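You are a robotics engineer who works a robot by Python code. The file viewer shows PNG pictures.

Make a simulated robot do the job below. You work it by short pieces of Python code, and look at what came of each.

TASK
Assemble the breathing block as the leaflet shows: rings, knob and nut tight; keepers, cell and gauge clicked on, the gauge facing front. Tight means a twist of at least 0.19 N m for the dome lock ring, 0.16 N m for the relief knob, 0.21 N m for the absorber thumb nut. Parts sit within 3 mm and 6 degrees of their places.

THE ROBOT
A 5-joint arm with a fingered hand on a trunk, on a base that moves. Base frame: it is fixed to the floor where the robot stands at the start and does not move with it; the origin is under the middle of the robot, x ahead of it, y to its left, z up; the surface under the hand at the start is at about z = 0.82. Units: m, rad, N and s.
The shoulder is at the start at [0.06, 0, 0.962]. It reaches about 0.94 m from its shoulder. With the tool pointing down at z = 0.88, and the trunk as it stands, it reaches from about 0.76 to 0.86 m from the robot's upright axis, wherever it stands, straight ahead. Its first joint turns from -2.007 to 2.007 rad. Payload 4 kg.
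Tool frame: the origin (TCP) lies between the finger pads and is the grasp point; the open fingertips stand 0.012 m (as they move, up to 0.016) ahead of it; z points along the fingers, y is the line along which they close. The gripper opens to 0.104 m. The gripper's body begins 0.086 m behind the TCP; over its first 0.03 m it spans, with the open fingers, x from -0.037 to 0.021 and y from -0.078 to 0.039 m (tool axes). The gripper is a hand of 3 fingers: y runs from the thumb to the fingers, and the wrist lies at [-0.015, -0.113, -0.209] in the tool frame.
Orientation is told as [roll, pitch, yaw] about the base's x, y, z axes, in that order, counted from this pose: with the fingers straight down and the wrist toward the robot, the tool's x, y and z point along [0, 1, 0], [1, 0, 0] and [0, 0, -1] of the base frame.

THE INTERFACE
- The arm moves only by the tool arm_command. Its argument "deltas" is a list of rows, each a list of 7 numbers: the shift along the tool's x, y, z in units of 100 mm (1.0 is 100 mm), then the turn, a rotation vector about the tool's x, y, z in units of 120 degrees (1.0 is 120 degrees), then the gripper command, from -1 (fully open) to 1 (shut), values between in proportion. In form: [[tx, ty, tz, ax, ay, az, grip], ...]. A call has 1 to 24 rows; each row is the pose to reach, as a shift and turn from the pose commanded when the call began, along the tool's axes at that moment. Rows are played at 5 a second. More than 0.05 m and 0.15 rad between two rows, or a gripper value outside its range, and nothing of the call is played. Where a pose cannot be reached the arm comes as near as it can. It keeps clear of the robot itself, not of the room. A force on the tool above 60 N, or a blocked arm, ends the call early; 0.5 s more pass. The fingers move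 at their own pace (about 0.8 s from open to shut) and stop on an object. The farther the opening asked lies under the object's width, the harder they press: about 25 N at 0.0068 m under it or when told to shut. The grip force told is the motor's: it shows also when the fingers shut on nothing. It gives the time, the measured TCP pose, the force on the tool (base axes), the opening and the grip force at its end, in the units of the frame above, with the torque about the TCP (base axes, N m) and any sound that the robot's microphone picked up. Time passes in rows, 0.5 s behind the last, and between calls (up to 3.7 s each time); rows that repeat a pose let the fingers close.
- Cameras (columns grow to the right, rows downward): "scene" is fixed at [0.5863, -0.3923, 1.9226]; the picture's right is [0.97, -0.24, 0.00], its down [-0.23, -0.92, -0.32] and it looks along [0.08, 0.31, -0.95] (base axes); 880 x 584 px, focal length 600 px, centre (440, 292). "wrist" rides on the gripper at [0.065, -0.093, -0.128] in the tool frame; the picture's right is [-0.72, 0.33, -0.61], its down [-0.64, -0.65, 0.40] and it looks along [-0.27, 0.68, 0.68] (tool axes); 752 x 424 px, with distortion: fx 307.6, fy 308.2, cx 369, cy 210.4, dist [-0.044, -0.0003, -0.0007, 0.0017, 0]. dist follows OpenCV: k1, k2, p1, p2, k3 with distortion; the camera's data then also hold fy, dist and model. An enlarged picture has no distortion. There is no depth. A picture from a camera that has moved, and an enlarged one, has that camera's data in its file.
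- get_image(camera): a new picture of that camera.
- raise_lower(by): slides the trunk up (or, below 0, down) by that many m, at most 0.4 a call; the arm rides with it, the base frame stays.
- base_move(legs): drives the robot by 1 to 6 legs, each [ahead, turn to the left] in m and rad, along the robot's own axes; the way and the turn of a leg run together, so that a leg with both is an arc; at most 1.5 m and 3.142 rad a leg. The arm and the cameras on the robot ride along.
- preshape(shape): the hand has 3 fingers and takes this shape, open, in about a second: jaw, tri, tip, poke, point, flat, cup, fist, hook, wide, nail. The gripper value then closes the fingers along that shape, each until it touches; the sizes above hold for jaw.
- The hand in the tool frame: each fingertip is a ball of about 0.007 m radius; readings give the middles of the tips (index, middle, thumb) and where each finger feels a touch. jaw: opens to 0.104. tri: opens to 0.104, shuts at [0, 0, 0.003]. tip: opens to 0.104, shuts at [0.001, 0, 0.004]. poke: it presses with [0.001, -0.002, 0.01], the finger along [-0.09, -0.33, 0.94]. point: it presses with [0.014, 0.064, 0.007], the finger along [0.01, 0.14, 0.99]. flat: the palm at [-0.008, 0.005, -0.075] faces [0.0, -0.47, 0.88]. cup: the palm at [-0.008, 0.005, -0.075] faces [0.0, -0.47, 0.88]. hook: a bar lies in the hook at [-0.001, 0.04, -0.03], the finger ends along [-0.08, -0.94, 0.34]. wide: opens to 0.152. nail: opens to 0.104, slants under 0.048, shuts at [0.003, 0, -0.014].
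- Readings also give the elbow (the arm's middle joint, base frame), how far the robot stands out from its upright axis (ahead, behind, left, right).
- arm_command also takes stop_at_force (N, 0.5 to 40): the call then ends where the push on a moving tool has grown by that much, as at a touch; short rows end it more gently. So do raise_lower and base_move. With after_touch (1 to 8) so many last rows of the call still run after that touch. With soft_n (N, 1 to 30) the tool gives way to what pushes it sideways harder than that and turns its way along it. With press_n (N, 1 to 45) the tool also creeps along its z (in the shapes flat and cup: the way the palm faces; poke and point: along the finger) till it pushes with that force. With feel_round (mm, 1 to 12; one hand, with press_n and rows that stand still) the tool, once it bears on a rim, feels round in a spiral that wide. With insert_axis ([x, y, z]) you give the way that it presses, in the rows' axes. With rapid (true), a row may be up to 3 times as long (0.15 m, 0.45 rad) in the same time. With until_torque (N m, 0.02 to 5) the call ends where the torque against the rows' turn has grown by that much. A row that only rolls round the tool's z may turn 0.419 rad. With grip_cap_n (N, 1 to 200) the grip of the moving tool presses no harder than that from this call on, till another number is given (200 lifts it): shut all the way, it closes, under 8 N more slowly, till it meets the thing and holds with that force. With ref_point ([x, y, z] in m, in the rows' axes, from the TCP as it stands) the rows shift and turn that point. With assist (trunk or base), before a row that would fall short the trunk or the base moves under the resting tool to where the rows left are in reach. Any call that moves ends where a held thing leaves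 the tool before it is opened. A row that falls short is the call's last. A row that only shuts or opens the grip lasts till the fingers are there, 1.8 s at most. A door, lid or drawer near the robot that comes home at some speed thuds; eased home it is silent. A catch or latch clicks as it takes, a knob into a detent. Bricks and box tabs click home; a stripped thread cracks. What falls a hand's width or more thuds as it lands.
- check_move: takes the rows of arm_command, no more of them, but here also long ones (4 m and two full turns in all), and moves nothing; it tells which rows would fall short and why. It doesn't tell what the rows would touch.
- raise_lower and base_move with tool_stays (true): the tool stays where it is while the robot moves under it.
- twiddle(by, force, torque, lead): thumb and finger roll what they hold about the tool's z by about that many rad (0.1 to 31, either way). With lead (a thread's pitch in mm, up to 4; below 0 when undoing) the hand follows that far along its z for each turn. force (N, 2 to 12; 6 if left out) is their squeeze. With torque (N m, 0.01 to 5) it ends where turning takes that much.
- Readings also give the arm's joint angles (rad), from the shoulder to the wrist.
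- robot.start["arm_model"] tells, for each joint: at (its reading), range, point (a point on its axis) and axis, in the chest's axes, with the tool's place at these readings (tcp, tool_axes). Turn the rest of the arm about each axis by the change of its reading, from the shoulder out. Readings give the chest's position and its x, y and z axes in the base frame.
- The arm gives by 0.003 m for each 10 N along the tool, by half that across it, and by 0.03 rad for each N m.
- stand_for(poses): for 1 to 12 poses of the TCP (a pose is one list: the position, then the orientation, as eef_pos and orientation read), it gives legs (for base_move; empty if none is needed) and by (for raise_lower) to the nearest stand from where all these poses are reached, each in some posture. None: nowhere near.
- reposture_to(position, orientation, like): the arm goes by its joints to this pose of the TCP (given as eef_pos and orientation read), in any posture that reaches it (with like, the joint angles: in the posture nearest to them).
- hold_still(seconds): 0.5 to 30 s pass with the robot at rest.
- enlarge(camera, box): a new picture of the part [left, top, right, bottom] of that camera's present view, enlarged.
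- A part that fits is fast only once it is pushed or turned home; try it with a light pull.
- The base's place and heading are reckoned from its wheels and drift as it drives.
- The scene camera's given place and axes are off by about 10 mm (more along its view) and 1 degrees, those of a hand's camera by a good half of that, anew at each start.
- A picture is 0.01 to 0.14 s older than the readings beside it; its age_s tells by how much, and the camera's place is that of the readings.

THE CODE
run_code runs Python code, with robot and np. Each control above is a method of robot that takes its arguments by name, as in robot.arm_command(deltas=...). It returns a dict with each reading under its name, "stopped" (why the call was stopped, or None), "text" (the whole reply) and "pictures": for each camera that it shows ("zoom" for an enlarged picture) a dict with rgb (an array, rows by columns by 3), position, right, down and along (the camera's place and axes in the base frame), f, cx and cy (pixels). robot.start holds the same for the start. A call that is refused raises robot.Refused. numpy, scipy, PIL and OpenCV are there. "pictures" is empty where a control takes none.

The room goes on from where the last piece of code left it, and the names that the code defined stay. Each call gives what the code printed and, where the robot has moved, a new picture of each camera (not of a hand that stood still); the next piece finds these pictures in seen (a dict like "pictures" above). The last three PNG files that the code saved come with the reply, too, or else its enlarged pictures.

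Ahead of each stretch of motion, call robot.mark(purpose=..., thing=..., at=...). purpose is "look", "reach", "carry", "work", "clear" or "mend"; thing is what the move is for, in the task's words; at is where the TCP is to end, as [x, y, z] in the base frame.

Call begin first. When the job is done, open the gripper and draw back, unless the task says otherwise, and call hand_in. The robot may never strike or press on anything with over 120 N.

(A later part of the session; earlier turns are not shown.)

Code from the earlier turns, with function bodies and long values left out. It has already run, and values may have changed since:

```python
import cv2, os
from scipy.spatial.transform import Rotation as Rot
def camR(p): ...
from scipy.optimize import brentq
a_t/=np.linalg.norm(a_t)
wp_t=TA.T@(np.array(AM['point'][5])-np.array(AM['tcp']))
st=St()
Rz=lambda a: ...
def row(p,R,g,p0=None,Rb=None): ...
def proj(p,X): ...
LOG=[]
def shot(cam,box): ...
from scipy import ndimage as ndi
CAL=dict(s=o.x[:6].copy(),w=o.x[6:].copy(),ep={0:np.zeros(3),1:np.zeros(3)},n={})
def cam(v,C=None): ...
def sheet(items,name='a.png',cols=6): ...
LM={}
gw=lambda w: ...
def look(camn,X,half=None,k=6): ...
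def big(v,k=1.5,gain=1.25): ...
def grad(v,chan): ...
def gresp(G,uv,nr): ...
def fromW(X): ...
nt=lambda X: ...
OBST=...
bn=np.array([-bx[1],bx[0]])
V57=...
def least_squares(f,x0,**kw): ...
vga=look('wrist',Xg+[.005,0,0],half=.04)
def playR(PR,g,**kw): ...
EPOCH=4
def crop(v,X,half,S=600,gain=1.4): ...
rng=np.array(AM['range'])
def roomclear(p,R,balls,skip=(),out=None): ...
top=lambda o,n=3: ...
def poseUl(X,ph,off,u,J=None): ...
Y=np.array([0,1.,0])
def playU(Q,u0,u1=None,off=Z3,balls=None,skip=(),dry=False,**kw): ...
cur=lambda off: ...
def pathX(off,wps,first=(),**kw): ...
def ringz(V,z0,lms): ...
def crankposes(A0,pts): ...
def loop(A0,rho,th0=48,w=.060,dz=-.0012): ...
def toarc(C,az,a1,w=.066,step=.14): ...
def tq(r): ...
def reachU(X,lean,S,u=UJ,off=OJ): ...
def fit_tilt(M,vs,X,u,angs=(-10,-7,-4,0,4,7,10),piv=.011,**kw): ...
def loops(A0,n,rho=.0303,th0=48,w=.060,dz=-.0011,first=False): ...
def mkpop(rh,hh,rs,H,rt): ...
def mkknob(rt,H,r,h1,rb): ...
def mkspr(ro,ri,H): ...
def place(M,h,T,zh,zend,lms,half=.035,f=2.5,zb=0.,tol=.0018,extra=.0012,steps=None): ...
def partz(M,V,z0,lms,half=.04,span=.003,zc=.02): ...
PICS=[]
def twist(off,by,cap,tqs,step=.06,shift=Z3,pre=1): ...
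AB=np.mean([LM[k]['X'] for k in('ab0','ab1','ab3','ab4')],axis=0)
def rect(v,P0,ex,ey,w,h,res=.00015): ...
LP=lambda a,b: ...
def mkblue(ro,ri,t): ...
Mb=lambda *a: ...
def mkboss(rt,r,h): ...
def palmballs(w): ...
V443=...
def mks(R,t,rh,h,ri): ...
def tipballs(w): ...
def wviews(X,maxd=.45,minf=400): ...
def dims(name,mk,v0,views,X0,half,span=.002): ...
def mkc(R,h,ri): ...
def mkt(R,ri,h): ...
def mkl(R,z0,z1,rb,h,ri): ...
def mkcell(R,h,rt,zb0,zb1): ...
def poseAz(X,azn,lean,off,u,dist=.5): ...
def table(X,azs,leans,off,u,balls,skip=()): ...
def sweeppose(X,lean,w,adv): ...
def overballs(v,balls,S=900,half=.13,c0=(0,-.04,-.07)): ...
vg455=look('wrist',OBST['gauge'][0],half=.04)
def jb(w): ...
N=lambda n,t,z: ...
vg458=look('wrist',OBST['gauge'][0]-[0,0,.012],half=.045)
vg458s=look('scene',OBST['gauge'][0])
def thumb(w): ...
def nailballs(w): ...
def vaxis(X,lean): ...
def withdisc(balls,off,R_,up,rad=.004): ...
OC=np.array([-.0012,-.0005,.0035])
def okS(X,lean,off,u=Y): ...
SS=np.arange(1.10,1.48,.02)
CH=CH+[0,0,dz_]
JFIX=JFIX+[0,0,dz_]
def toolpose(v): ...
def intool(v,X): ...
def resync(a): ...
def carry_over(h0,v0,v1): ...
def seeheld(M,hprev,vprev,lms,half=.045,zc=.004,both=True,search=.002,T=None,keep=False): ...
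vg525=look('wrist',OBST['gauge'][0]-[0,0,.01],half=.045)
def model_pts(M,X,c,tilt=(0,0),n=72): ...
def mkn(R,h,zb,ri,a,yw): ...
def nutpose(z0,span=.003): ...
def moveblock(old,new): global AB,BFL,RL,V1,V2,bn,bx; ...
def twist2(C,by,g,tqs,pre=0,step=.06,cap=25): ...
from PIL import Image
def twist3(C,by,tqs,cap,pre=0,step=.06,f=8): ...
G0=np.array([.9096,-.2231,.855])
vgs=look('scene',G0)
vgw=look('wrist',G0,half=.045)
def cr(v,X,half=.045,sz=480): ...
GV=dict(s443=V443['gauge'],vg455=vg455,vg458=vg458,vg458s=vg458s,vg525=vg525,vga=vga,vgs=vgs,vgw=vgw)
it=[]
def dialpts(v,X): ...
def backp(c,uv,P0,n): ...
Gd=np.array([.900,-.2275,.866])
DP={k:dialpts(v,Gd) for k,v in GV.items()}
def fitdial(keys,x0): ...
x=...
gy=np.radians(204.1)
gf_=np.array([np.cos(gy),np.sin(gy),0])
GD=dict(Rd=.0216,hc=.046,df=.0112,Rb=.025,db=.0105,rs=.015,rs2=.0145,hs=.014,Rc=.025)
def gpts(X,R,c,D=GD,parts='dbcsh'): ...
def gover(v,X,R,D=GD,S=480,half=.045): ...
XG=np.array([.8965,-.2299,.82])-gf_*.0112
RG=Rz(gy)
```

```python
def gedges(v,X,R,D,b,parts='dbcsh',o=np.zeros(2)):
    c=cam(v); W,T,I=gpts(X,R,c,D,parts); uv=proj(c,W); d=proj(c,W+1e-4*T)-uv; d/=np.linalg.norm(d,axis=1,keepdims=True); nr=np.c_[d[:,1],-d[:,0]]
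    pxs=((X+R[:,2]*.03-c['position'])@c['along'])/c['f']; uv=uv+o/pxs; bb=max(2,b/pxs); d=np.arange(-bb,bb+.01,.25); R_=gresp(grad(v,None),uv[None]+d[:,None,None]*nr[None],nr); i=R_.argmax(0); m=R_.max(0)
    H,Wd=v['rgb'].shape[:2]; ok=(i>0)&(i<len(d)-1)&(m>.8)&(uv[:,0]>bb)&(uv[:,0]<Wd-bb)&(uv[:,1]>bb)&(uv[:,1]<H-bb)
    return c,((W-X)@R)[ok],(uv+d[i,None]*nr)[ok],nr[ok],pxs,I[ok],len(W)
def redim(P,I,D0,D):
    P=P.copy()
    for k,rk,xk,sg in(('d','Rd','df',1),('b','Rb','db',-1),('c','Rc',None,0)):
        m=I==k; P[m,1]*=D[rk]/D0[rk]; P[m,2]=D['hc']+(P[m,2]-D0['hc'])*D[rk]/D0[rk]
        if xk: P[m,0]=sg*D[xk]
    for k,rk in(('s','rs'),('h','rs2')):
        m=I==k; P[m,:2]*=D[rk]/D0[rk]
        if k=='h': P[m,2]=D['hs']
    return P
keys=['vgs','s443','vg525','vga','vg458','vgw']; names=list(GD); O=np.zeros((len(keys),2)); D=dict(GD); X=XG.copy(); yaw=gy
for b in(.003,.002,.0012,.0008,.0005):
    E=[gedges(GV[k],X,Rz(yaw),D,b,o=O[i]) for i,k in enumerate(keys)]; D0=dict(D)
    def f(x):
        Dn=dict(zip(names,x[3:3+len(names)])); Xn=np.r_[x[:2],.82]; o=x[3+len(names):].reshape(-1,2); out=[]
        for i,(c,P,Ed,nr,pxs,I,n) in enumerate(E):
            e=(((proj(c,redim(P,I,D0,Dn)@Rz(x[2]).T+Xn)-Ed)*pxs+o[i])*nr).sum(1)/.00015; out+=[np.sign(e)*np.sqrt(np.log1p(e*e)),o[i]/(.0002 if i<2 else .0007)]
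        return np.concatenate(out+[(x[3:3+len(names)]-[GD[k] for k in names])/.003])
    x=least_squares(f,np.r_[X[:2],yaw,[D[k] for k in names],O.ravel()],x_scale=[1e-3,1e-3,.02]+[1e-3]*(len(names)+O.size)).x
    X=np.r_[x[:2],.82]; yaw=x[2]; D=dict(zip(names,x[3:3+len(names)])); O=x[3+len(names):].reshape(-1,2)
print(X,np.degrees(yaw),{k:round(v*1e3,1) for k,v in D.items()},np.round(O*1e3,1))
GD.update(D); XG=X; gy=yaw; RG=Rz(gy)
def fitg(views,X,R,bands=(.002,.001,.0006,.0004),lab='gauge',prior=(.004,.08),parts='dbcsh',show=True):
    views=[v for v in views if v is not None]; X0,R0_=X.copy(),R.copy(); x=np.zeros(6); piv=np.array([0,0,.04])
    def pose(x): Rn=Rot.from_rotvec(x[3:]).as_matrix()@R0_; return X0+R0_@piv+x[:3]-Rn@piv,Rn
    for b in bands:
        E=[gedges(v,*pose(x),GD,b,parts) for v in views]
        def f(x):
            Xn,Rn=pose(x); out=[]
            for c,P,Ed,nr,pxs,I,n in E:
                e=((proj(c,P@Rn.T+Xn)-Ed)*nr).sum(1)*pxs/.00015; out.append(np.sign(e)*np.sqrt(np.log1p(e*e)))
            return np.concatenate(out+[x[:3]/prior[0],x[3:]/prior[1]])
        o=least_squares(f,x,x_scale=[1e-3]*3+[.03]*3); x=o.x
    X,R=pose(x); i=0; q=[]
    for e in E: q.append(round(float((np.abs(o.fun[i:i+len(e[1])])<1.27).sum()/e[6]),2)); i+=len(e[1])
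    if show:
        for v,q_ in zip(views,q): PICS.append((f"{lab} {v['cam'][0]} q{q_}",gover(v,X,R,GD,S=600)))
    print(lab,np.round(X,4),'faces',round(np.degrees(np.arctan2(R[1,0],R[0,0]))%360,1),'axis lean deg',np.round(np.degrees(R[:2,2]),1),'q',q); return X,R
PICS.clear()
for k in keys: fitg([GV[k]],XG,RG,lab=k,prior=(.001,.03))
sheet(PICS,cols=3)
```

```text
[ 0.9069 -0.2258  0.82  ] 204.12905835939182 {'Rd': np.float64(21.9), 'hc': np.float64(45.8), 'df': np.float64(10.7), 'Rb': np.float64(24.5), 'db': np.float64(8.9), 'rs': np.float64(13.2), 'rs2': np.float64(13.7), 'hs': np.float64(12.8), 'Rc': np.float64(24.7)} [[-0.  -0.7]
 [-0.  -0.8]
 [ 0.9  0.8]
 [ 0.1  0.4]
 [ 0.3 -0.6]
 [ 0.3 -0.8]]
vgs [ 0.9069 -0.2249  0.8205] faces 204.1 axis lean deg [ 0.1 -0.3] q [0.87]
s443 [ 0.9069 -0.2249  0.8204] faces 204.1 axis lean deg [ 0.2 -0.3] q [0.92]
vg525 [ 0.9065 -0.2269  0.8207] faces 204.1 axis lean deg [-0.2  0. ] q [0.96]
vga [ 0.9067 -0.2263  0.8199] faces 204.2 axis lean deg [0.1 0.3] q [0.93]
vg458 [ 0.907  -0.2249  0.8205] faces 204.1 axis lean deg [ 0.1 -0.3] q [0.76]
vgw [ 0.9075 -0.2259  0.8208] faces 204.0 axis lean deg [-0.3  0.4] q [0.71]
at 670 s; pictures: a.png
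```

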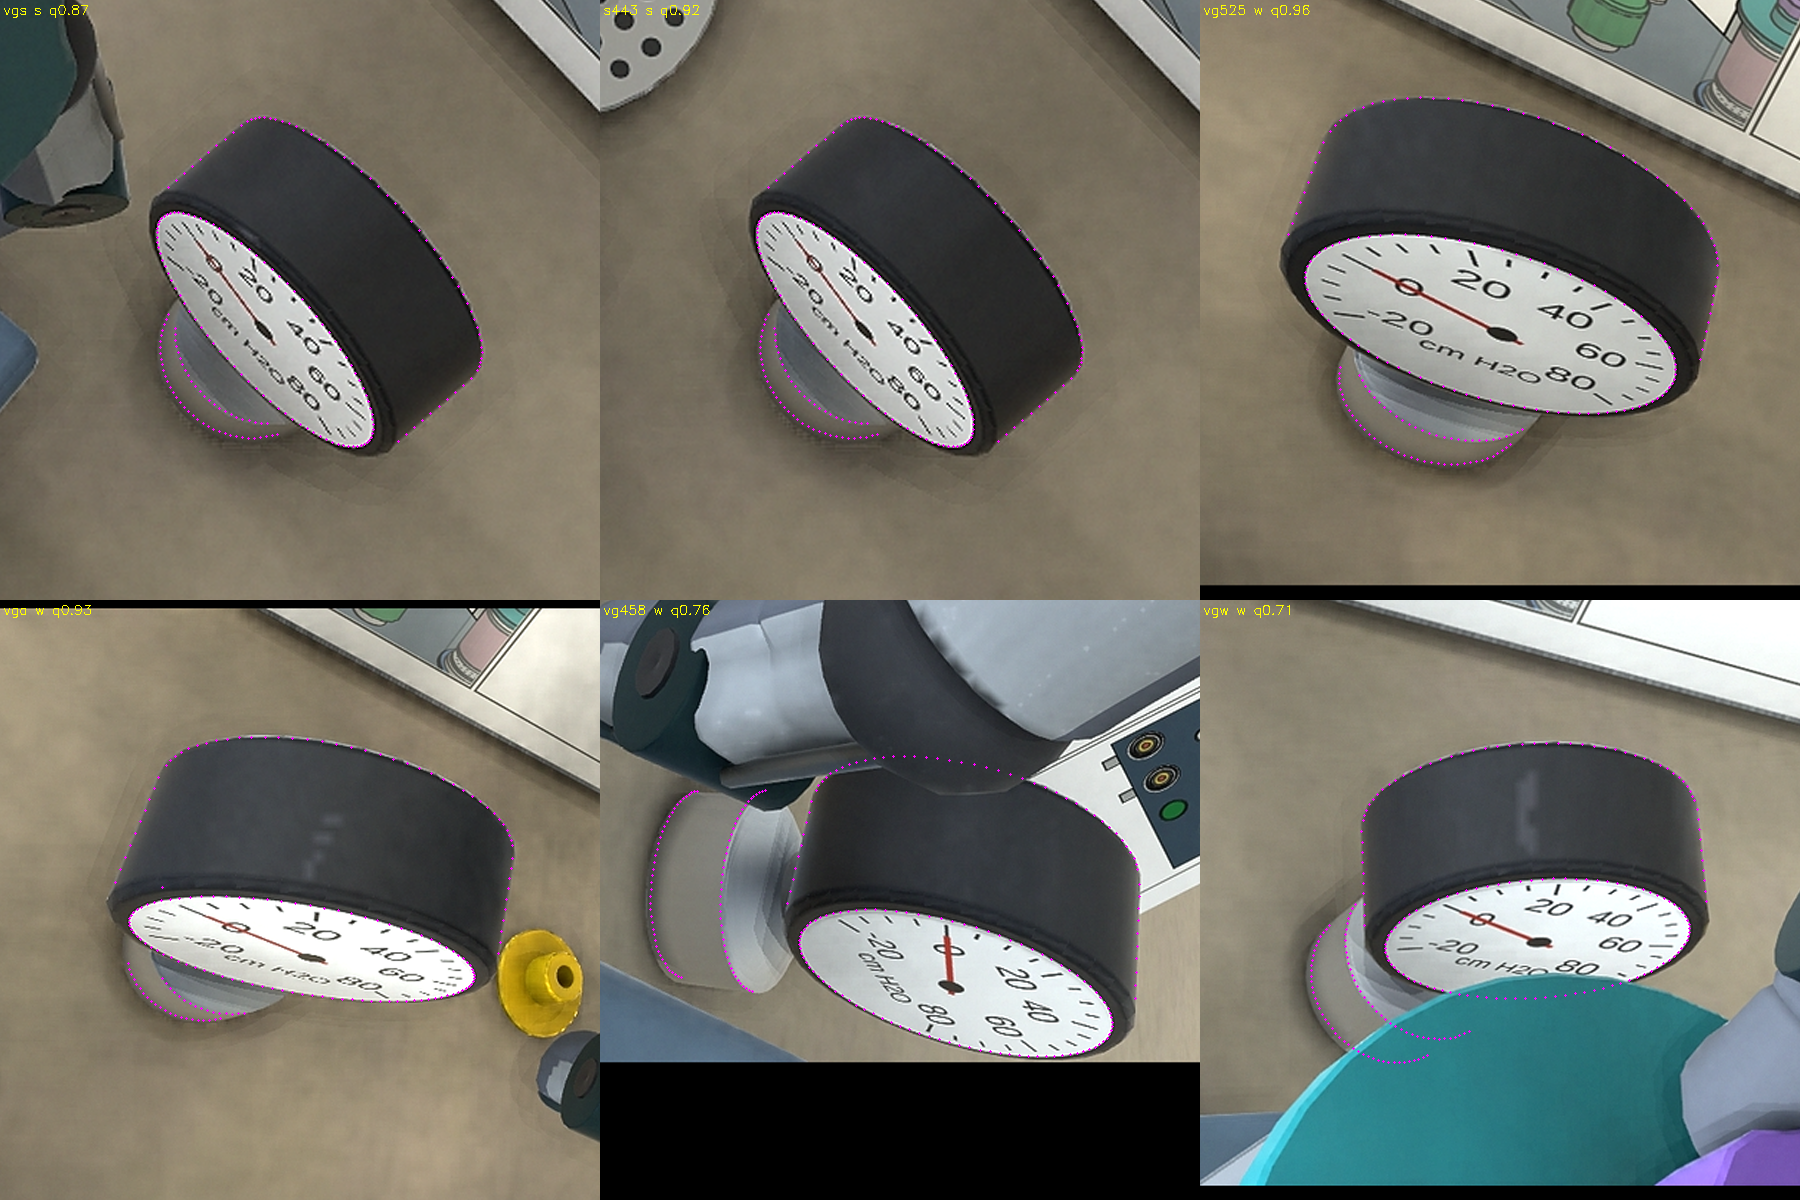

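```python
OBST['gauge']=(np.r_[XG[:2],.866],.027,.891); OBST['nut']=(AB.copy(),.016,.997)
GP=LM['gfl']['X'].copy(); print(JFIX,a_t,wp_t,CAL['ep'][EPOCH],np.degrees(np.arctan2(bn[1],bn[0])))
Ag=fromW(np.r_[XG[:2],.872]); Bg=fromW(np.r_[GP[:2],.8726+.052])
for l in(-32,-28,-24,-20,-16,-12,-8,0):
    pa,Ra,ha=poseUl(Ag,np.radians(l),OC,Y); pb,Rb,hb=poseUl(Bg,np.radians(l),OC,Y)
    print(l,round(np.degrees(ha),1),round(np.degrees(hb),1),round(np.degrees(hb-ha),1),top(roomclear(pa,Ra,jb(.036),('gauge',)),3),top(roomclear(pb,Rb,jb(.036),('gport',)),2))
```

```text
[ 0.3154 -0.1602  1.1728] [-0.      0.6018  0.7986] [-0.0151 -0.1135 -0.2093] [ 0.001  -0.0014 -0.0083] 33.07727190157238
-32 30.8 47.6 16.8 [(-0.019, 'nut', 'ring'), (-0.011, 'rod', 'blk'), (-0.008, 'lidboss', 'ring')] [(0.034, 'v2', 't3'), (0.042, 'relief', 't2')]
-28 27.3 44.0 16.7 [(-0.013, 'nut', 'ring'), (-0.005, 'rod', 'blk'), (-0.002, 'lidboss', 'ring')] [(0.036, 'v2', 't23'), (0.043, 'relief', 't2')]
-24 23.4 40.0 16.6 [(-0.007, 'nut', 'ring'), (0.0, 'rod', 'blk'), (0.001, 'lidon', 't4')] [(0.037, 'v2', 't2'), (0.044, 'relief', 't2')]
-20 19.1 35.5 16.4 [(-0.002, 'nut', 'ring'), (0.004, 'lidon', 't4'), (0.006, 'rod', 'blk')] [(0.037, 'v2', 't2'), (0.045, 'block', 'itip')]
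-16 14.4 30.7 16.3 [(0.003, 'nut', 'ring'), (0.007, 'lidon', 't4'), (0.008, 'tubeon', 't4')] [(0.037, 'v2', 't2'), (0.046, 'block', 'itip')]
-12 9.4 25.5 16.1 [(0.006, 'nut', 'ring'), (0.009, 'block', 'ttip'), (0.009, 'lidon', 't4')] [(0.037, 'v2', 't2'), (0.046, 'block', 'itip')]
-8 4.0 19.9 16.0 [(0.008, 'block', 'ttip'), (0.009, 'nut', 'blk'), (0.011, 'lidon', 't4')] [(0.037, 'v2', 't2'), (0.046, 'ring2on', 'ttip')]
0 -7.4 8.3 15.6 [(0.009, 'block', 'ttip'), (0.009, 'nut', 'blk'), (0.012, 'lidon', 't4')] [(0.036, 'v2', 't2'), (0.045, 'ring2on', 'ttip')]
at 670 s; pictures: none, as the robot has not moved
```

```python
for a,b in zip(LOG,LOG[1:]):
    if 'robot x, y, heading' in a and np.abs(np.array(a['robot x, y, heading'])-b['robot x, y, heading']).max()>.004:
        print(a['t'],a['robot x, y, heading'],a['eef_pos'],a['orientation'],'->',b['t'],b['robot x, y, heading'],b['eef_pos'],b['orientation'],b['stopped'],np.round(nt(np.r_[b['robot x, y, heading'][:2],0]),3),b['stands out'])
print(nt(XG),nt(GP),nt(AB),nt(JFIX))
for z in(.872,.878):
  for azn in(-30,-25,-20,-15,-10,-5,0,5):
    X=np.r_[XG[:2],z]; l=brentq(lambda l:np.degrees(poseAz(X,azn,l,OC,Y)[2])-24.6,-40,20); p,R,psi=poseAz(X,azn,l,OC,Y)
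    print(z,azn,round(l,1),top(roomclear(p,R,jb(.04),('gauge',)),4))
```

```text
4.8 [-0.0054, -0.0016, -0.005] [0.5655, 0.0107, 1.3792] [-0.003, 0.0, -0.001] -> 11.6 [0.1896, -0.1915, 0.427] [0.6987, 0.0502, 1.3791] [-0.004, 0.0, 0.419] None [ 0.096 -0.252  0.   ] [0.64, 0.286, 0.326, 0.326]
101.5 [0.1896, -0.1915, 0.427] [0.6264, 0.0031, 1.2278] [-0.001, 0.421, 0.38] -> 107.4 [0.4598, -0.2157, 0.431] [0.8933, -0.0189, 1.2286] [0.001, 0.421, 0.395] None [ 0.334 -0.383  0.   ] [0.553, 0.286, 0.326, 0.326]
107.4 [0.4598, -0.2157, 0.431] [0.8933, -0.0189, 1.2286] [0.001, 0.421, 0.395] -> 109.0 [0.5543, -0.1777, 0.416] [0.9937, 0.0207, 1.2288] [0.0, 0.42, 0.384] None [ 0.436 -0.386  0.   ] [0.554, 0.286, 0.326, 0.326]
166.0 [0.5541, -0.1778, 0.416] [0.9095, 0.107, 1.0452] [-0.178, 0.006, 0.935] -> 171.1 [0.2601, -0.1824, 0.428] [0.6115, 0.0995, 1.0464] [-0.178, 0.005, 0.941] None [ 0.165 -0.272  0.   ] [0.478, 0.286, 0.326, 0.326]
[ 0.7391 -0.572   0.82  ] [ 0.6428 -0.377   0.8726] [ 0.6361 -0.5125  0.8798] [ 0.2241 -0.2736  1.1728]
0.872 -30 -24.7 [(-0.009, 'nut', 'ring'), (-0.001, 'rod', 'blk'), (0.001, 'lidon', 't4'), (0.002, 'tubeon', 't4')]
0.872 -25 -20.1 [(-0.006, 'lidon', 'cam'), (-0.003, 'nut', 'ring'), (-0.001, 'tubeon', 'cam'), (0.005, 'rod', 'blk')]
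0.872 -20 -15.9 [(-0.006, 'lidon', 'cam'), (-0.0, 'tubeon', 'cam'), (0.003, 'nut', 'ring'), (0.009, 'lidboss', 'cam')]
0.872 -15 -12.0 [(-0.002, 'lidon', 'cam'), (-0.002, 'nut', 'cam'), (0.003, 'lidboss', 'cam'), (0.004, 'tubeon', 'cam')]
0.872 -10 -8.3 [(-0.009, 'nut', 'cam'), (-0.001, 'lidboss', 'cam'), (0.003, 'rod', 'cam'), (0.004, 'lidon', 'cam')]
0.872 -5 -4.8 [(-0.014, 'nut', 'cam'), (-0.003, 'rod', 'cam'), (-0.001, 'lidboss', 'cam'), (0.01, 'lidon', 'cam')]
0.872 0 -1.4 [(-0.012, 'nut', 'cam'), (-0.007, 'rod', 'cam'), (0.002, 'lidboss', 'cam'), (0.012, 'block', 'ttip')]
0.872 5 2.1 [(-0.008, 'nut', 'cam'), (-0.006, 'rod', 'cam'), (0.007, 'lidboss', 'cam'), (0.012, 'block', 'ttip')]
0.878 -30 -24.7 [(-0.005, 'nut', 'ring'), (0.001, 'lidon', 't4'), (0.002, 'tubeon', 't4'), (0.005, 'rod', 'blk')]
0.878 -25 -20.1 [(-0.003, 'lidon', 'cam'), (0.001, 'nut', 'ring'), (0.003, 'tubeon', 'cam'), (0.011, 'rod', 'blk')]
0.878 -20 -15.9 [(-0.001, 'lidon', 'cam'), (0.005, 'tubeon', 'cam'), (0.006, 'nut', 'cam'), (0.01, 'lidboss', 'cam')]
0.878 -15 -12.0 [(-0.001, 'nut', 'cam'), (0.004, 'lidon', 'cam'), (0.005, 'lidboss', 'cam'), (0.01, 'tubeon', 'cam')]
0.878 -10 -8.3 [(-0.007, 'nut', 'cam'), (0.004, 'lidboss', 'cam'), (0.004, 'rod', 'cam'), (0.01, 'lidon', 'cam')]
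0.878 -5 -4.8 [(-0.009, 'nut', 'cam'), (-0.0, 'rod', 'cam'), (0.005, 'lidboss', 'cam'), (0.014, 'block', 'ttip')]
0.878 0 -1.4 [(-0.006, 'nut', 'cam'), (-0.002, 'rod', 'cam'), (0.008, 'lidboss', 'cam'), (0.014, 'block', 'ttip')]
0.878 5 2.1 [(-0.002, 'nut', 'cam'), (-0.0, 'rod', 'cam'), (0.013, 'lidboss', 'cam'), (0.014, 'block', 'ttip')]
at 670 s; pictures: none, as the robot has not moved
```

```python
print([(b[0],np.round(np.array(b[1])*1e3).tolist(),b[2]) for b in jb(.04)])
def upitch(d): a=np.radians(d); return np.array([0,np.cos(a),-np.sin(a)])
X=np.r_[XG[:2],.880]
for pit in(0,5,10,15):
  u=upitch(pit); print('pitch',pit)
  for azn in(-30,-25,-20,-15,-10,0,10,15,20,25):
    l=brentq(lambda l:np.degrees(poseAz(X,azn,l,OC,u)[2])-24.1,-40,30); p,R,psi=poseAz(X,azn,l,OC,u)
    print('  ',azn,round(l,1),'roll axis el',round(np.degrees(np.arcsin(-(R@a_t)[2]))),top(roomclear(p,R,jb(.036),('gauge',)),4))
```

```text
[('itip', [6.0, 27.0, 4.0], 0.007), ('i2', [6.0, 32.0, -15.0], 0.009), ('i3', [8.0, 36.0, -40.0], 0.011), ('i3b', [8.0, 32.0, -60.0], 0.011), ('icp', [8.0, 27.0, -80.0], 0.014), ('mtip', [-11.0, 27.0, 4.0], 0.007), ('m2', [-11.0, 32.0, -15.0], 0.009), ('m3', [-14.0, 36.0, -40.0], 0.011), ('m3b', [-14.0, 32.0, -60.0], 0.011), ('mcp', [-14.0, 27.0, -80.0], 0.014), ('ttip', [0.0, -28.0, 2.0], 0.008), ('t2', [0.0, -34.0, -15.0], 0.011), ('t4', [0.0, -48.0, -80.0], 0.022), ('p1', [-2.0, 3.0, -98.0], 0.026), ('p2', [-2.0, -28.0, -105.0], 0.028), ('wrist', [-15.0, -113.0, -209.0], 0.039), ('cam', [70.0, -100.0, -135.0], 0.024), ('pr0', [-22.0, -40.0, -90.0], 0.011), ('pr1', [-22.0, -40.0, -110.0], 0.011), ('pr2', [-22.0, -20.0, -90.0], 0.011), ('pr3', [-22.0, -20.0, -110.0], 0.011), ('pr4', [-22.0, 0.0, -90.0], 0.011), ('pr5', [-22.0, 0.0, -110.0], 0.011), ('pr6',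 [-22.0, 20.0, -90.0], 0.011), ('pr7', [-22.0, 20.0, -110.0], 0.011), ('t3', [0.0, -42.0, -45.0], 0.0135), ('t23', [0.0, -37.0, -30.0], 0.011), ('ipip', [7.0, 44.0, -40.0], 0.009), ('mpip', [-14.0, 44.0, -40.0], 0.009), ('ring', [-13.0, -65.0, -145.0], 0.036), ('blk', [-15.0, -83.0, -168.0], 0.042)]
pitch 0
   -30 -24.2 roll axis el 47 [(-0.003, 'nut', 'ring'), (0.001, 'lidon', 't4'), (0.003, 'tubeon', 't4'), (0.007, 'rod', 'ring')]
   -25 -19.6 roll axis el 49 [(-0.001, 'lidon', 'cam'), (0.003, 'nut', 'ring'), (0.005, 'tubeon', 'cam'), (0.012, 'carton', 't4')]
   -20 -15.5 roll axis el 50 [(0.002, 'lidon', 'cam'), (0.007, 'nut', 'cam'), (0.008, 'tubeon', 'cam'), (0.011, 'lidboss', 'cam')]
   -15 -11.6 roll axis el 51 [(-0.001, 'nut', 'cam'), (0.007, 'lidboss', 'cam'), (0.007, 'lidon', 'cam'), (0.011, 'rod', 'cam')]
   -10 -8.0 roll axis el 52 [(-0.006, 'nut', 'cam'), (0.005, 'rod', 'cam'), (0.006, 'lidboss', 'cam'), (0.013, 'lidon', 'cam')]
   0 -1.0 roll axis el 53 [(-0.004, 'nut', 'cam'), (0.0, 'rod', 'cam'), (0.011, 'lidboss', 'cam'), (0.016, 'block', 'ttip')]
   10 5.9 roll axis el 53 [(0.004, 'nut', 'cam'), (0.006, 'rod', 'cam'), (0.016, 'block', 'ttip'), (0.019, 'lidboss', 'cam')]
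   15 9.6 roll axis el 52 [(0.007, 'nut', 'cam'), (0.01, 'rod', 'cam'), (0.016, 'block', 'ttip'), (0.022, 'lidboss', 'cam')]
   20 13.4 roll axis el 51 [(0.011, 'nut', 'cam'), (0.016, 'block', 'ttip'), (0.016, 'rod', 'cam'), (0.025, 'lidboss', 'cam')]
   25 17.5 roll axis el 50 [(0.016, 'block', 'ttip'), (0.016, 'nut', 'cam'), (0.024, 'rod', 'cam'), (0.03, 'lidboss', 'cam')]
pitch 5
   -30 -20.0 roll axis el 53 [(0.008, 'lidon', 'cam'), (0.011, 'tubeon', 't4'), (0.014, 'nut', 'ring'), (0.016, 'block', 'ttip')]
   -25 -16.3 roll axis el 54 [(0.01, 'lidon', 'cam'), (0.013, 'nut', 'cam'), (0.013, 'tubeon', 't4'), (0.016, 'block', 'ttip')]
   -20 -12.9 roll axis el 56 [(0.007, 'nut', 'cam'), (0.014, 'lidon', 'cam'), (0.016, 'block', 'ttip'), (0.016, 'lidboss', 'cam')]
   -15 -9.7 roll axis el 57 [(0.004, 'nut', 'cam'), (0.015, 'lidboss', 'cam'), (0.015, 'rod', 'cam'), (0.016, 'block', 'ttip')]
   -10 -6.6 roll axis el 57 [(0.002, 'nut', 'cam'), (0.012, 'rod', 'cam'), (0.016, 'block', 'ttip'), (0.016, 'lidboss', 'cam')]
   0 -0.8 roll axis el 58 [(0.005, 'nut', 'cam'), (0.011, 'rod', 'cam'), (0.017, 'block', 'ttip'), (0.02, 'lidboss', 'cam')]
   10 4.9 roll axis el 58 [(0.011, 'nut', 'cam'), (0.015, 'rod', 'cam'), (0.017, 'block', 'ttip'), (0.026, 'lidboss', 'cam')]
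   15 8.0 roll axis el 57 [(0.014, 'nut', 'cam'), (0.017, 'block', 'ttip'), (0.018, 'rod', 'cam'), (0.029, 'lidboss', 'cam')]
   20 11.1 roll axis el 56 [(0.017, 'block', 'ttip'), (0.017, 'nut', 'cam'), (0.023, 'rod', 'cam'), (0.032, 'lidboss', 'cam')]
   25 14.5 roll axis el 55 [(0.018, 'block', 'ttip'), (0.021, 'nut', 'cam'), (0.028, 'rod', 'cam'), (0.036, 'lidboss', 'cam')]
pitch 10
   -30 -16.3 roll axis el 59 [(0.017, 'block', 'ttip'), (0.019, 'lidon', 't4'), (0.02, 'tubeon', 't4'), (0.021, 'nut', 'cam')]
   -25 -13.3 roll axis el 60 [(0.017, 'block', 'ttip'), (0.017, 'nut', 'cam'), (0.021, 'lidon', 't4'), (0.022, 'tubeon', 't4')]
   -20 -10.5 roll axis el 61 [(0.015, 'nut', 'cam'), (0.017, 'block', 'ttip'), (0.023, 'lidon', 't4'), (0.024, 'tubeon', 't4')]
   -15 -7.9 roll axis el 62 [(0.014, 'nut', 'cam'), (0.018, 'block', 'ttip'), (0.024, 'rod', 'cam'), (0.025, 'lidon', 't4')]
   -10 -5.4 roll axis el 62 [(0.013, 'nut', 'cam'), (0.018, 'block', 'ttip'), (0.023, 'rod', 'cam'), (0.027, 'lidboss', 'cam')]
   0 -0.7 roll axis el 63 [(0.015, 'nut', 'cam'), (0.018, 'block', 'ttip'), (0.023, 'rod', 'cam'), (0.03, 'lidboss', 'cam')]
   10 4.0 roll axis el 63 [(0.019, 'block', 'ttip'), (0.019, 'nut', 'cam'), (0.026, 'rod', 'cam'), (0.034, 'lidboss', 'cam')]
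   15 6.5 roll axis el 62 [(0.019, 'block', 'ttip'), (0.022, 'nut', 'cam'), (0.028, 'rod', 'cam'), (0.036, 'lidboss', 'cam')]
   20 9.1 roll axis el 62 [(0.019, 'block', 'ttip'), (0.025, 'nut', 'cam'), (0.031, 'rod', 'cam'), (0.039, 'lidboss', 'cam')]
   25 11.8 roll axis el 61 [(0.019, 'block', 'ttip'), (0.028, 'nut', 'cam'), (0.035, 'rod', 'cam'), (0.042, 'lidboss', 'cam')]
pitch 15
   -30 -12.9 roll axis el 65 [(0.018, 'block', 'ttip'), (0.028, 'lidon', 't4'), (0.028, 'nut', 'cam'), (0.03, 'tubeon', 't4')]
   -25 -10.5 roll axis el 66 [(0.019, 'block', 'ttip'), (0.026, 'nut', 'cam'), (0.029, 'lidon', 't4'), (0.031, 'tubeon', 't4')]
   -20 -8.4 roll axis el 67 [(0.019, 'block', 'ttip'), (0.026, 'nut', 'cam'), (0.031, 'lidon', 't4'), (0.033, 'tubeon', 't4')]
   -15 -6.3 roll axis el 67 [(0.019, 'block', 'ttip'), (0.025, 'nut', 'cam'), (0.033, 'lidon', 't4'), (0.035, 'rod', 'cam')]
   -10 -4.3 roll axis el 68 [(0.019, 'block', 'ttip'), (0.025, 'nut', 'cam'), (0.034, 'lidon', 't4'), (0.035, 'rod', 'cam')]
   0 -0.5 roll axis el 68 [(0.02, 'block', 'ttip'), (0.027, 'nut', 'cam'), (0.036, 'rod', 'cam'), (0.038, 'lidon', 't4')]
   10 3.2 roll axis el 68 [(0.02, 'block', 'ttip'), (0.03, 'nut', 'cam'), (0.038, 'rod', 'cam'), (0.042, 'lidon', 't4')]
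   15 5.2 roll axis el 67 [(0.02, 'block', 'ttip'), (0.031, 'nut', 'cam'), (0.039, 'rod', 'cam'), (0.044, 'lidon', 't4')]
   20 7.2 roll axis el 67 [(0.02, 'block', 'ttip'), (0.033, 'nut', 'cam'), (0.041, 'rod', 'cam'), (0.046, 'lidon', 't4')]
   25 9.4 roll axis el 66 [(0.021, 'block', 'ttip'), (0.036, 'nut', 'cam'), (0.044, 'rod', 'cam'), (0.048, 'lidon', 't4')]
at 670 s; pictures: none, as the robot has not moved
```

```python
UG=upitch(10); Ag=fromW(np.r_[XG[:2],.878]); Bg=fromW(np.r_[GP[:2],.8726+.058])
for l in(-18,-16,-14,-12,-10):
    pa,Ra,ha=poseUl(Ag,np.radians(l),OC,UG); pb,Rb,hb=poseUl(Bg,np.radians(l),OC,UG)
    print(l,round(np.degrees(ha),1),round(np.degrees(hb),1),top(roomclear(pa,Ra,jb(.038),('gauge',)),3),okS(np.r_[XG[:2],.878],l,OC,UG),reachU(np.r_[XG[:2],.878],l,CH[2],UG,OC)[0],np.round(reachU(np.r_[XG[:2],.878],l,CH[2],UG,OC)[3],2),reachU(np.r_[GP[:2],.93],l,CH[2],UG,OC)[0],reachU(np.r_[GP[:2],.96],l,CH[2],UG,OC)[0])
print(SS,rng)
c0=cur(OC); print(c0,np.degrees(st.phi))
g0=st.g; st.g=gw(.044)
Q=[(c0,st.phi,gw(.044))]*2+pathX(OC,[(c0+[0,0,.035],None,None),(Ag+[0,0,.125],-9,gw(.04)),(Ag+[0,0,.04],-14,gw(.04)),(Ag,-14,gw(.04))],first=(.004,),vmax=.032); st.g=g0
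PR=playU(Q,Y,UG,off=OC,balls=jb,skip=('gauge',),dry=True)
for (p,R),q in zip(PR,Q): print(np.round(q[0],3),round(np.degrees(q[1]),1),top(roomclear(p,R,jb(.04),('gauge',)),2))
print(robot.check_move(deltas=[row(p,R,float(q[2])) for (p,R),q in zip(PR,Q)])['text'])
```

```text
-18 26.2 42.8 [(0.014, 'lidon', 'cam'), (0.016, 'block', 'ttip'), (0.019, 'nut', 'cam')] ################### True [ 0.52  0.83  0.    1.73  0.    0.03 -0.62] True True
-16 23.2 39.6 [(0.015, 'block', 'ttip'), (0.019, 'lidon', 'cam'), (0.02, 'tubeon', 't4')] ################### True [ 0.52  0.83  0.    1.71  0.    0.06 -0.56] True True
-14 20.0 36.3 [(0.014, 'block', 'ttip'), (0.021, 'lidon', 't4'), (0.022, 'tubeon', 't4')] ################### True [ 0.53  0.84  0.    1.7   0.    0.08 -0.5 ] True True
-12 16.5 32.8 [(0.014, 'block', 'ttip'), (0.022, 'lidon', 't4'), (0.024, 'tubeon', 't4')] ################### True [ 0.53  0.84  0.    1.68  0.    0.11 -0.44] True True
-10 12.9 29.0 [(0.013, 'block', 'ttip'), (0.024, 'lidon', 't4'), (0.025, 'tubeon', 't4')] ################### True [ 0.53  0.84  0.    1.67  0.    0.13 -0.37] True True
[1.1  1.12 1.14 1.16 1.18 1.2  1.22 1.24 1.26 1.28 1.3  1.32 1.34 1.36 1.38 1.4  1.42 1.44 1.46] [[-1.9548  1.9548]
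 [-0.3142  2.7053]
 [ 0.      0.    ]
 [ 0.0349  2.5656]
 [ 0.      0.    ]
 [-2.0071  2.0071]
 [-3.002   3.002 ]]
[ 0.7902 -0.2097  0.9907] 0.25828070319387697
13 rows, clear [(0.005, 'nut', 'ttip'), (0.01, 'lidboss', 'ttip'), (0.013, 'lidon', 'itip'), (0.014, 'block', 'ttip')]
[ 0.79  -0.21   0.991] 0.3 [(0.003, 'nut', 'ttip'), (0.008, 'lidboss', 'ttip')]
[ 0.79  -0.21   0.991] 0.3 [(0.003, 'nut', 'ttip'), (0.008, 'lidboss', 'ttip')]
[ 0.79  -0.21   0.995] 0.3 [(0.003, 'nut', 'ttip'), (0.011, 'lidboss', 'ttip')]
[ 0.79  -0.21   1.009] 0.2 [(0.009, 'nut', 'ttip'), (0.019, 'rod', 'ttip')]
[ 0.814 -0.212  1.02 ] -1.6 [(0.016, 'nut', 'ttip'), (0.017, 'rod', 'ttip')]
[ 0.843 -0.216  1.016] -3.9 [(0.015, 'nut', 'ttip'), (0.023, 'rod', 'ttip')]
[ 0.871 -0.219  1.009] -6.2 [(0.034, 'nut', 'ttip'), (0.036, 'lidon', 'ttip')]
[ 0.897 -0.222  0.996] -8.7 [(0.044, 'lidon', 'ttip'), (0.049, 'tubeon', 'ttip')]
[ 0.907 -0.223  0.969] -11.0 [(0.042, 'lidon', 't2'), (0.046, 'tubeon', 't2')]
[ 0.908 -0.223  0.939] -12.7 [(0.034, 'lidon', 't3'), (0.038, 'tubeon', 't3')]
[ 0.908 -0.223  0.91 ] -13.8 [(0.025, 'lidon', 't4'), (0.03, 'tubeon', 't4')]
[ 0.908 -0.223  0.889] -14.0 [(0.019, 'lidon', 't4'), (0.021, 'block', 'ttip')]
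[ 0.908 -0.223  0.878] -14.0 [(0.014, 'block', 'ttip'), (0.021, 'lidon', 't4')]
every row is in reach
fingertips at the last pose, as now bent (base frame): [[0.92, -0.212, 0.873], [0.929, -0.227, 0.877], [0.89, -0.231, 0.883]]
at 670 s; pictures: scene, wrist
```

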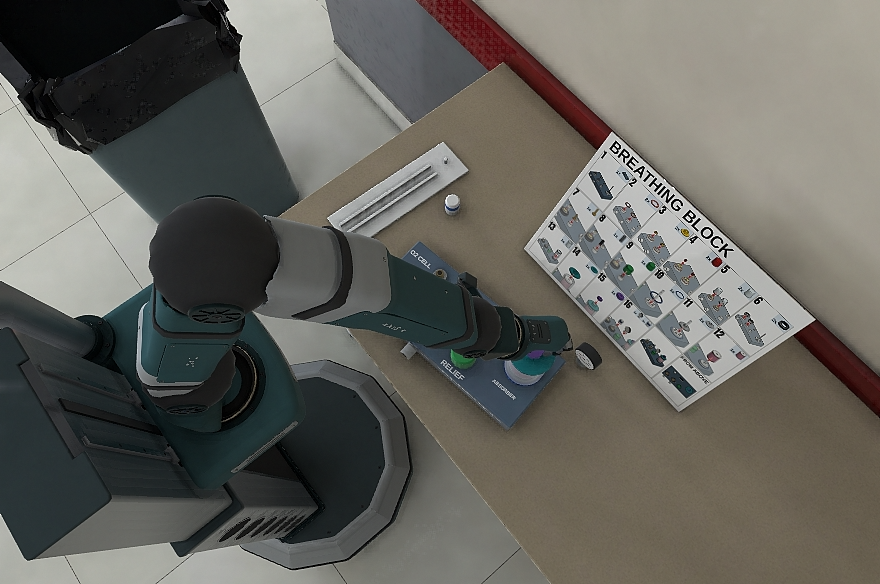

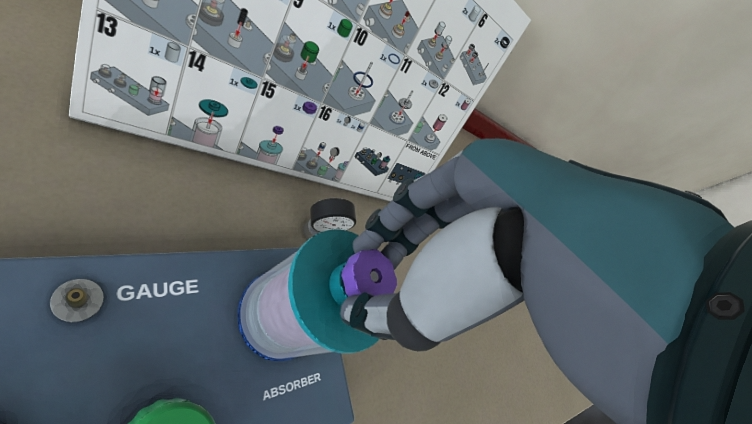

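```python
robot.mark(purpose='clear',thing='absorber thumb nut',at=[.789,-.212,1.02])
c0=cur(OC); Hg=Ag+[0,0,.030]
g0=st.g; st.g=gw(.046)
Q=[(c0,st.phi,gw(.046))]*2+pathX(OC,[(c0+[0,0,.04],None,None),(Ag+[0,0,.125],-9,gw(.04)),(Ag+[0,0,.06],-14,gw(.04)),(Hg,-14,gw(.04))],first=(.005,),vmax=.032); st.g=g0
PR=playU(Q,Y,UG,off=OC,balls=jb,skip=(),dry=True)
r=playR(PR[:4],[q[2] for q in Q[:4]])
robot.mark(purpose='reach',thing='gauge',at=[float(XG[0]),float(XG[1]),.878])
if not r['stopped']:
    r=playR(PR[4:],[q[2] for q in Q[4:]]); st.phi=Q[-1][1]; print(np.round((st.pm-st.p)*1e3,1))
```

```text
13 rows, clear [(0.004, 'gauge', 'itip'), (0.006, 'nut', 'ttip'), (0.01, 'lidboss', 'ttip'), (0.013, 'lidon', 'itip')]
t 671.9 p [0.7913, -0.2081, 1.0134] o [0.008, 0.0, -0.144] F [-0.1, -0.5, -0.2] T [-0.01, -0.04, 0.0] gap 0.0465 gf 0.0 stop None {"joints allow a turn about the tool's z of": [0.0, 0.0]}
t 674.1 p [0.9073, -0.2212, 0.9107] o [-0.248, 0.169, 0.303] F [0.6, -0.4, 0.1] T [-0.01, 0.0, 0.0] gap 0.0405 gf 0.0 stop None {"joints allow a turn about the tool's z of": [0.0, 0.0]}
[-0.8 -0.7 -0.3]
at 674 s; pictures: scene, wrist
```

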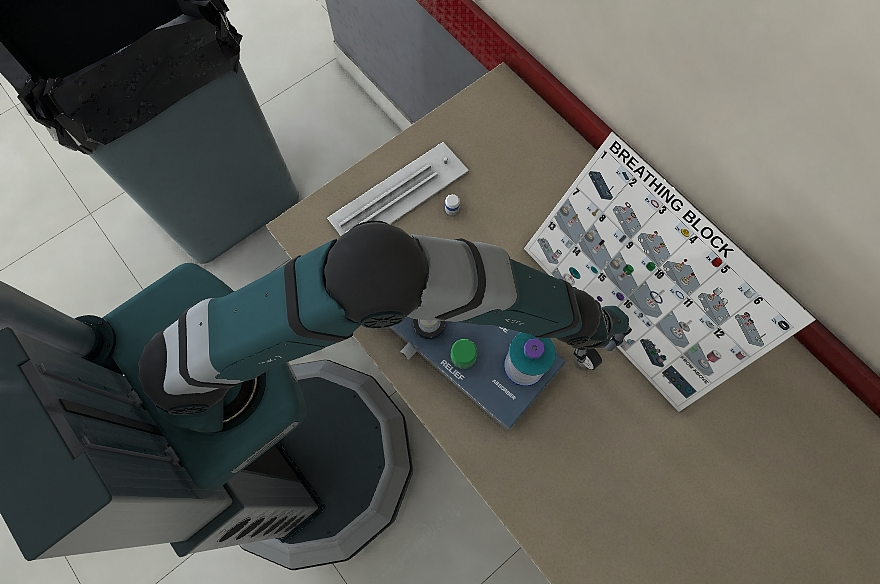

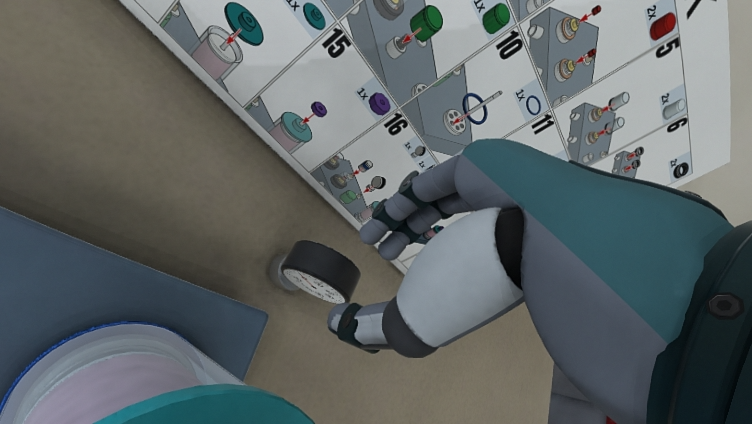

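```python
PICS.clear(); vg=look('wrist',XG+[0,0,.036],half=.045); Xg,Rg=fitg([vg],XG,RG,prior=(.0015,.03))
tp,tR=toolpose(vg); Pg=Xg+Rg[:,2]*.058
print('grip point in tool',np.round(tR.T@(Pg-tp)*1e3,1),' wanted offset (world mm)',np.round((Pg-(tp+tR@OC))*1e3,1), 'ray',np.round((Pg-cam(vg)['position'])/np.linalg.norm(Pg-cam(vg)['position']),2))
print('nut',top(roomclear(*poseUl(Ag,np.radians(-14),OC,UG)[:2],jb(.038),('gauge',)),4))
z=shot('wrist',[300,105,460,215]); sheet(PICS); Image.fromarray(big(z,2)).save('b.png')
```

```text
gauge [ 0.9069 -0.2249  0.8206] faces 204.3 axis lean deg [ 0.3 -0.2] q [0.9]
grip point in tool [ 6.8  4.5 30.9]  wanted offset (world mm) [ -0.3   1.  -29. ] ray [ 0.49 -0.38 -0.79]
nut [(0.014, 'block', 'ttip'), (0.021, 'lidon', 't4'), (0.022, 'tubeon', 't4'), (0.026, 'nut', 'cam')]
at 674 s; pictures: a.png, b.png
```

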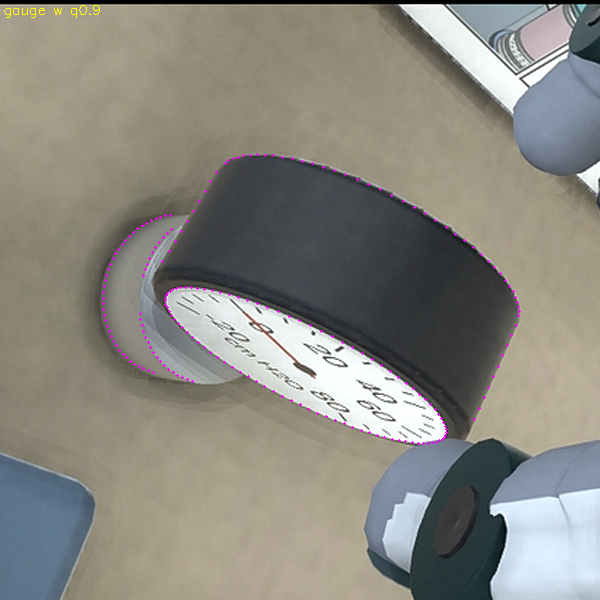

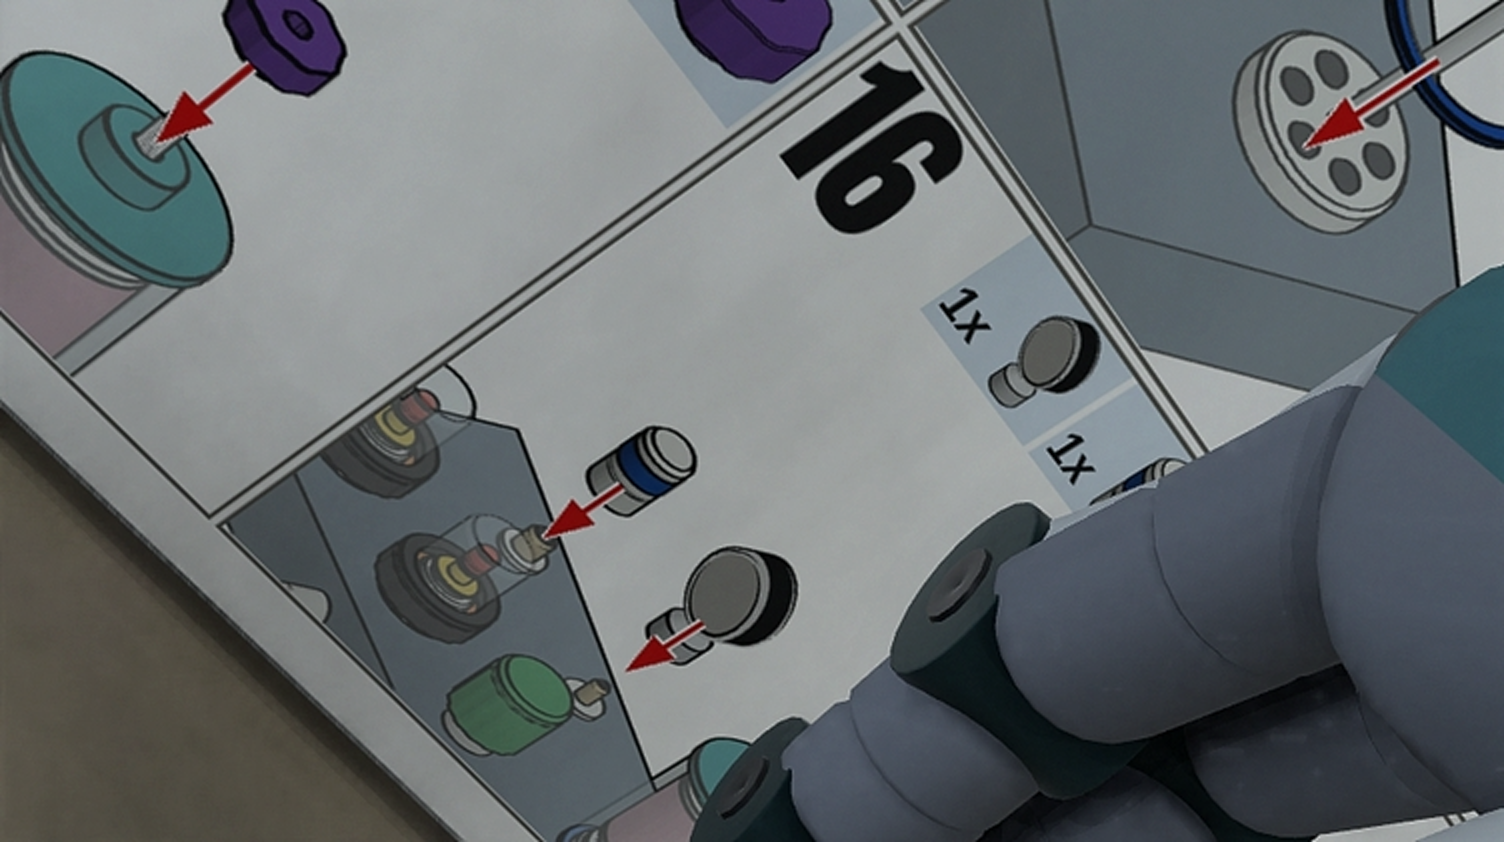

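```python
T_=cur(OC)+(Pg-(tp+tR@OC))+[0,0,-.0005]; c0=cur(OC)
Q=[(c0+(T_-c0)*s,st.phi,gw(.036)) for s in(.35,.75,1)]
r=playU(Q,UG,off=OC,balls=jb,skip=('gauge',),stop_at_force=4)
if not r['stopped']:
    r=playR([(st.p,st.R)],1.,grip_cap_n=10); print(r['fingertips'],r.get('touch'))
PICS.clear(); vg=look('wrist',XG+[0,0,.036],half=.045); Xg,Rg=fitg([vg],XG,RG,prior=(.0015,.06),bands=(.003,.002,.001,.0006,.0004))
tp,tR=toolpose(vg); print('grip point in tool',np.round(tR.T@(Xg+Rg[:,2]*.058-tp)*1e3,1)); sheet(PICS)
```

```text
3 rows, clear [(0.015, 'block', 'ttip'), (0.02, 'lidon', 't4'), (0.022, 'tubeon', 't4'), (0.027, 'nut', 'cam')]
t 675.6 p [0.9078, -0.2195, 0.8813] o [-0.246, 0.169, 0.305] F [0.3, 0.7, -0.1] T [0.01, 0.03, -0.01] gap 0.0342 gf 0.1 stop None {"joints allow a turn about the tool's z of": [0.0, 0.0]}
   read-cmd mm [-0.  -0.  -0.2]
   touch None 
t 677.0 p [0.9078, -0.2193, 0.8817] o [-0.246, 0.169, 0.305] F [0.5, -0.1, 0.2] T [0.01, -0.01, -0.04] gap 0.0162 gf 9.7 stop None {'mean force': [-0.16, 0.04, 0.06], 'touch': [[0.0055, 0.0091, 0.0036], [-0.0111, 0.0093, 0.0053], [-0.0007, -0.0119, 0.0021]], "joints allow a turn about the tool's z of": [0.0, 0.0]}
[[0.0052, 0.0139, 0.0041], [-0.0117, 0.0143, 0.0032], [-0.0003, -0.017, 0.0027]] [[0.0055, 0.0091, 0.0036], [-0.0111, 0.0093, 0.0053], [-0.0007, -0.0119, 0.0021]]
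gauge [ 0.9049 -0.2258  0.8213] faces 198.8 axis lean deg [2.2 0.3] q [0.66]
grip point in tool [-2.3 -1.   4. ]
at 677 s; pictures: scene, wrist, a.png
```

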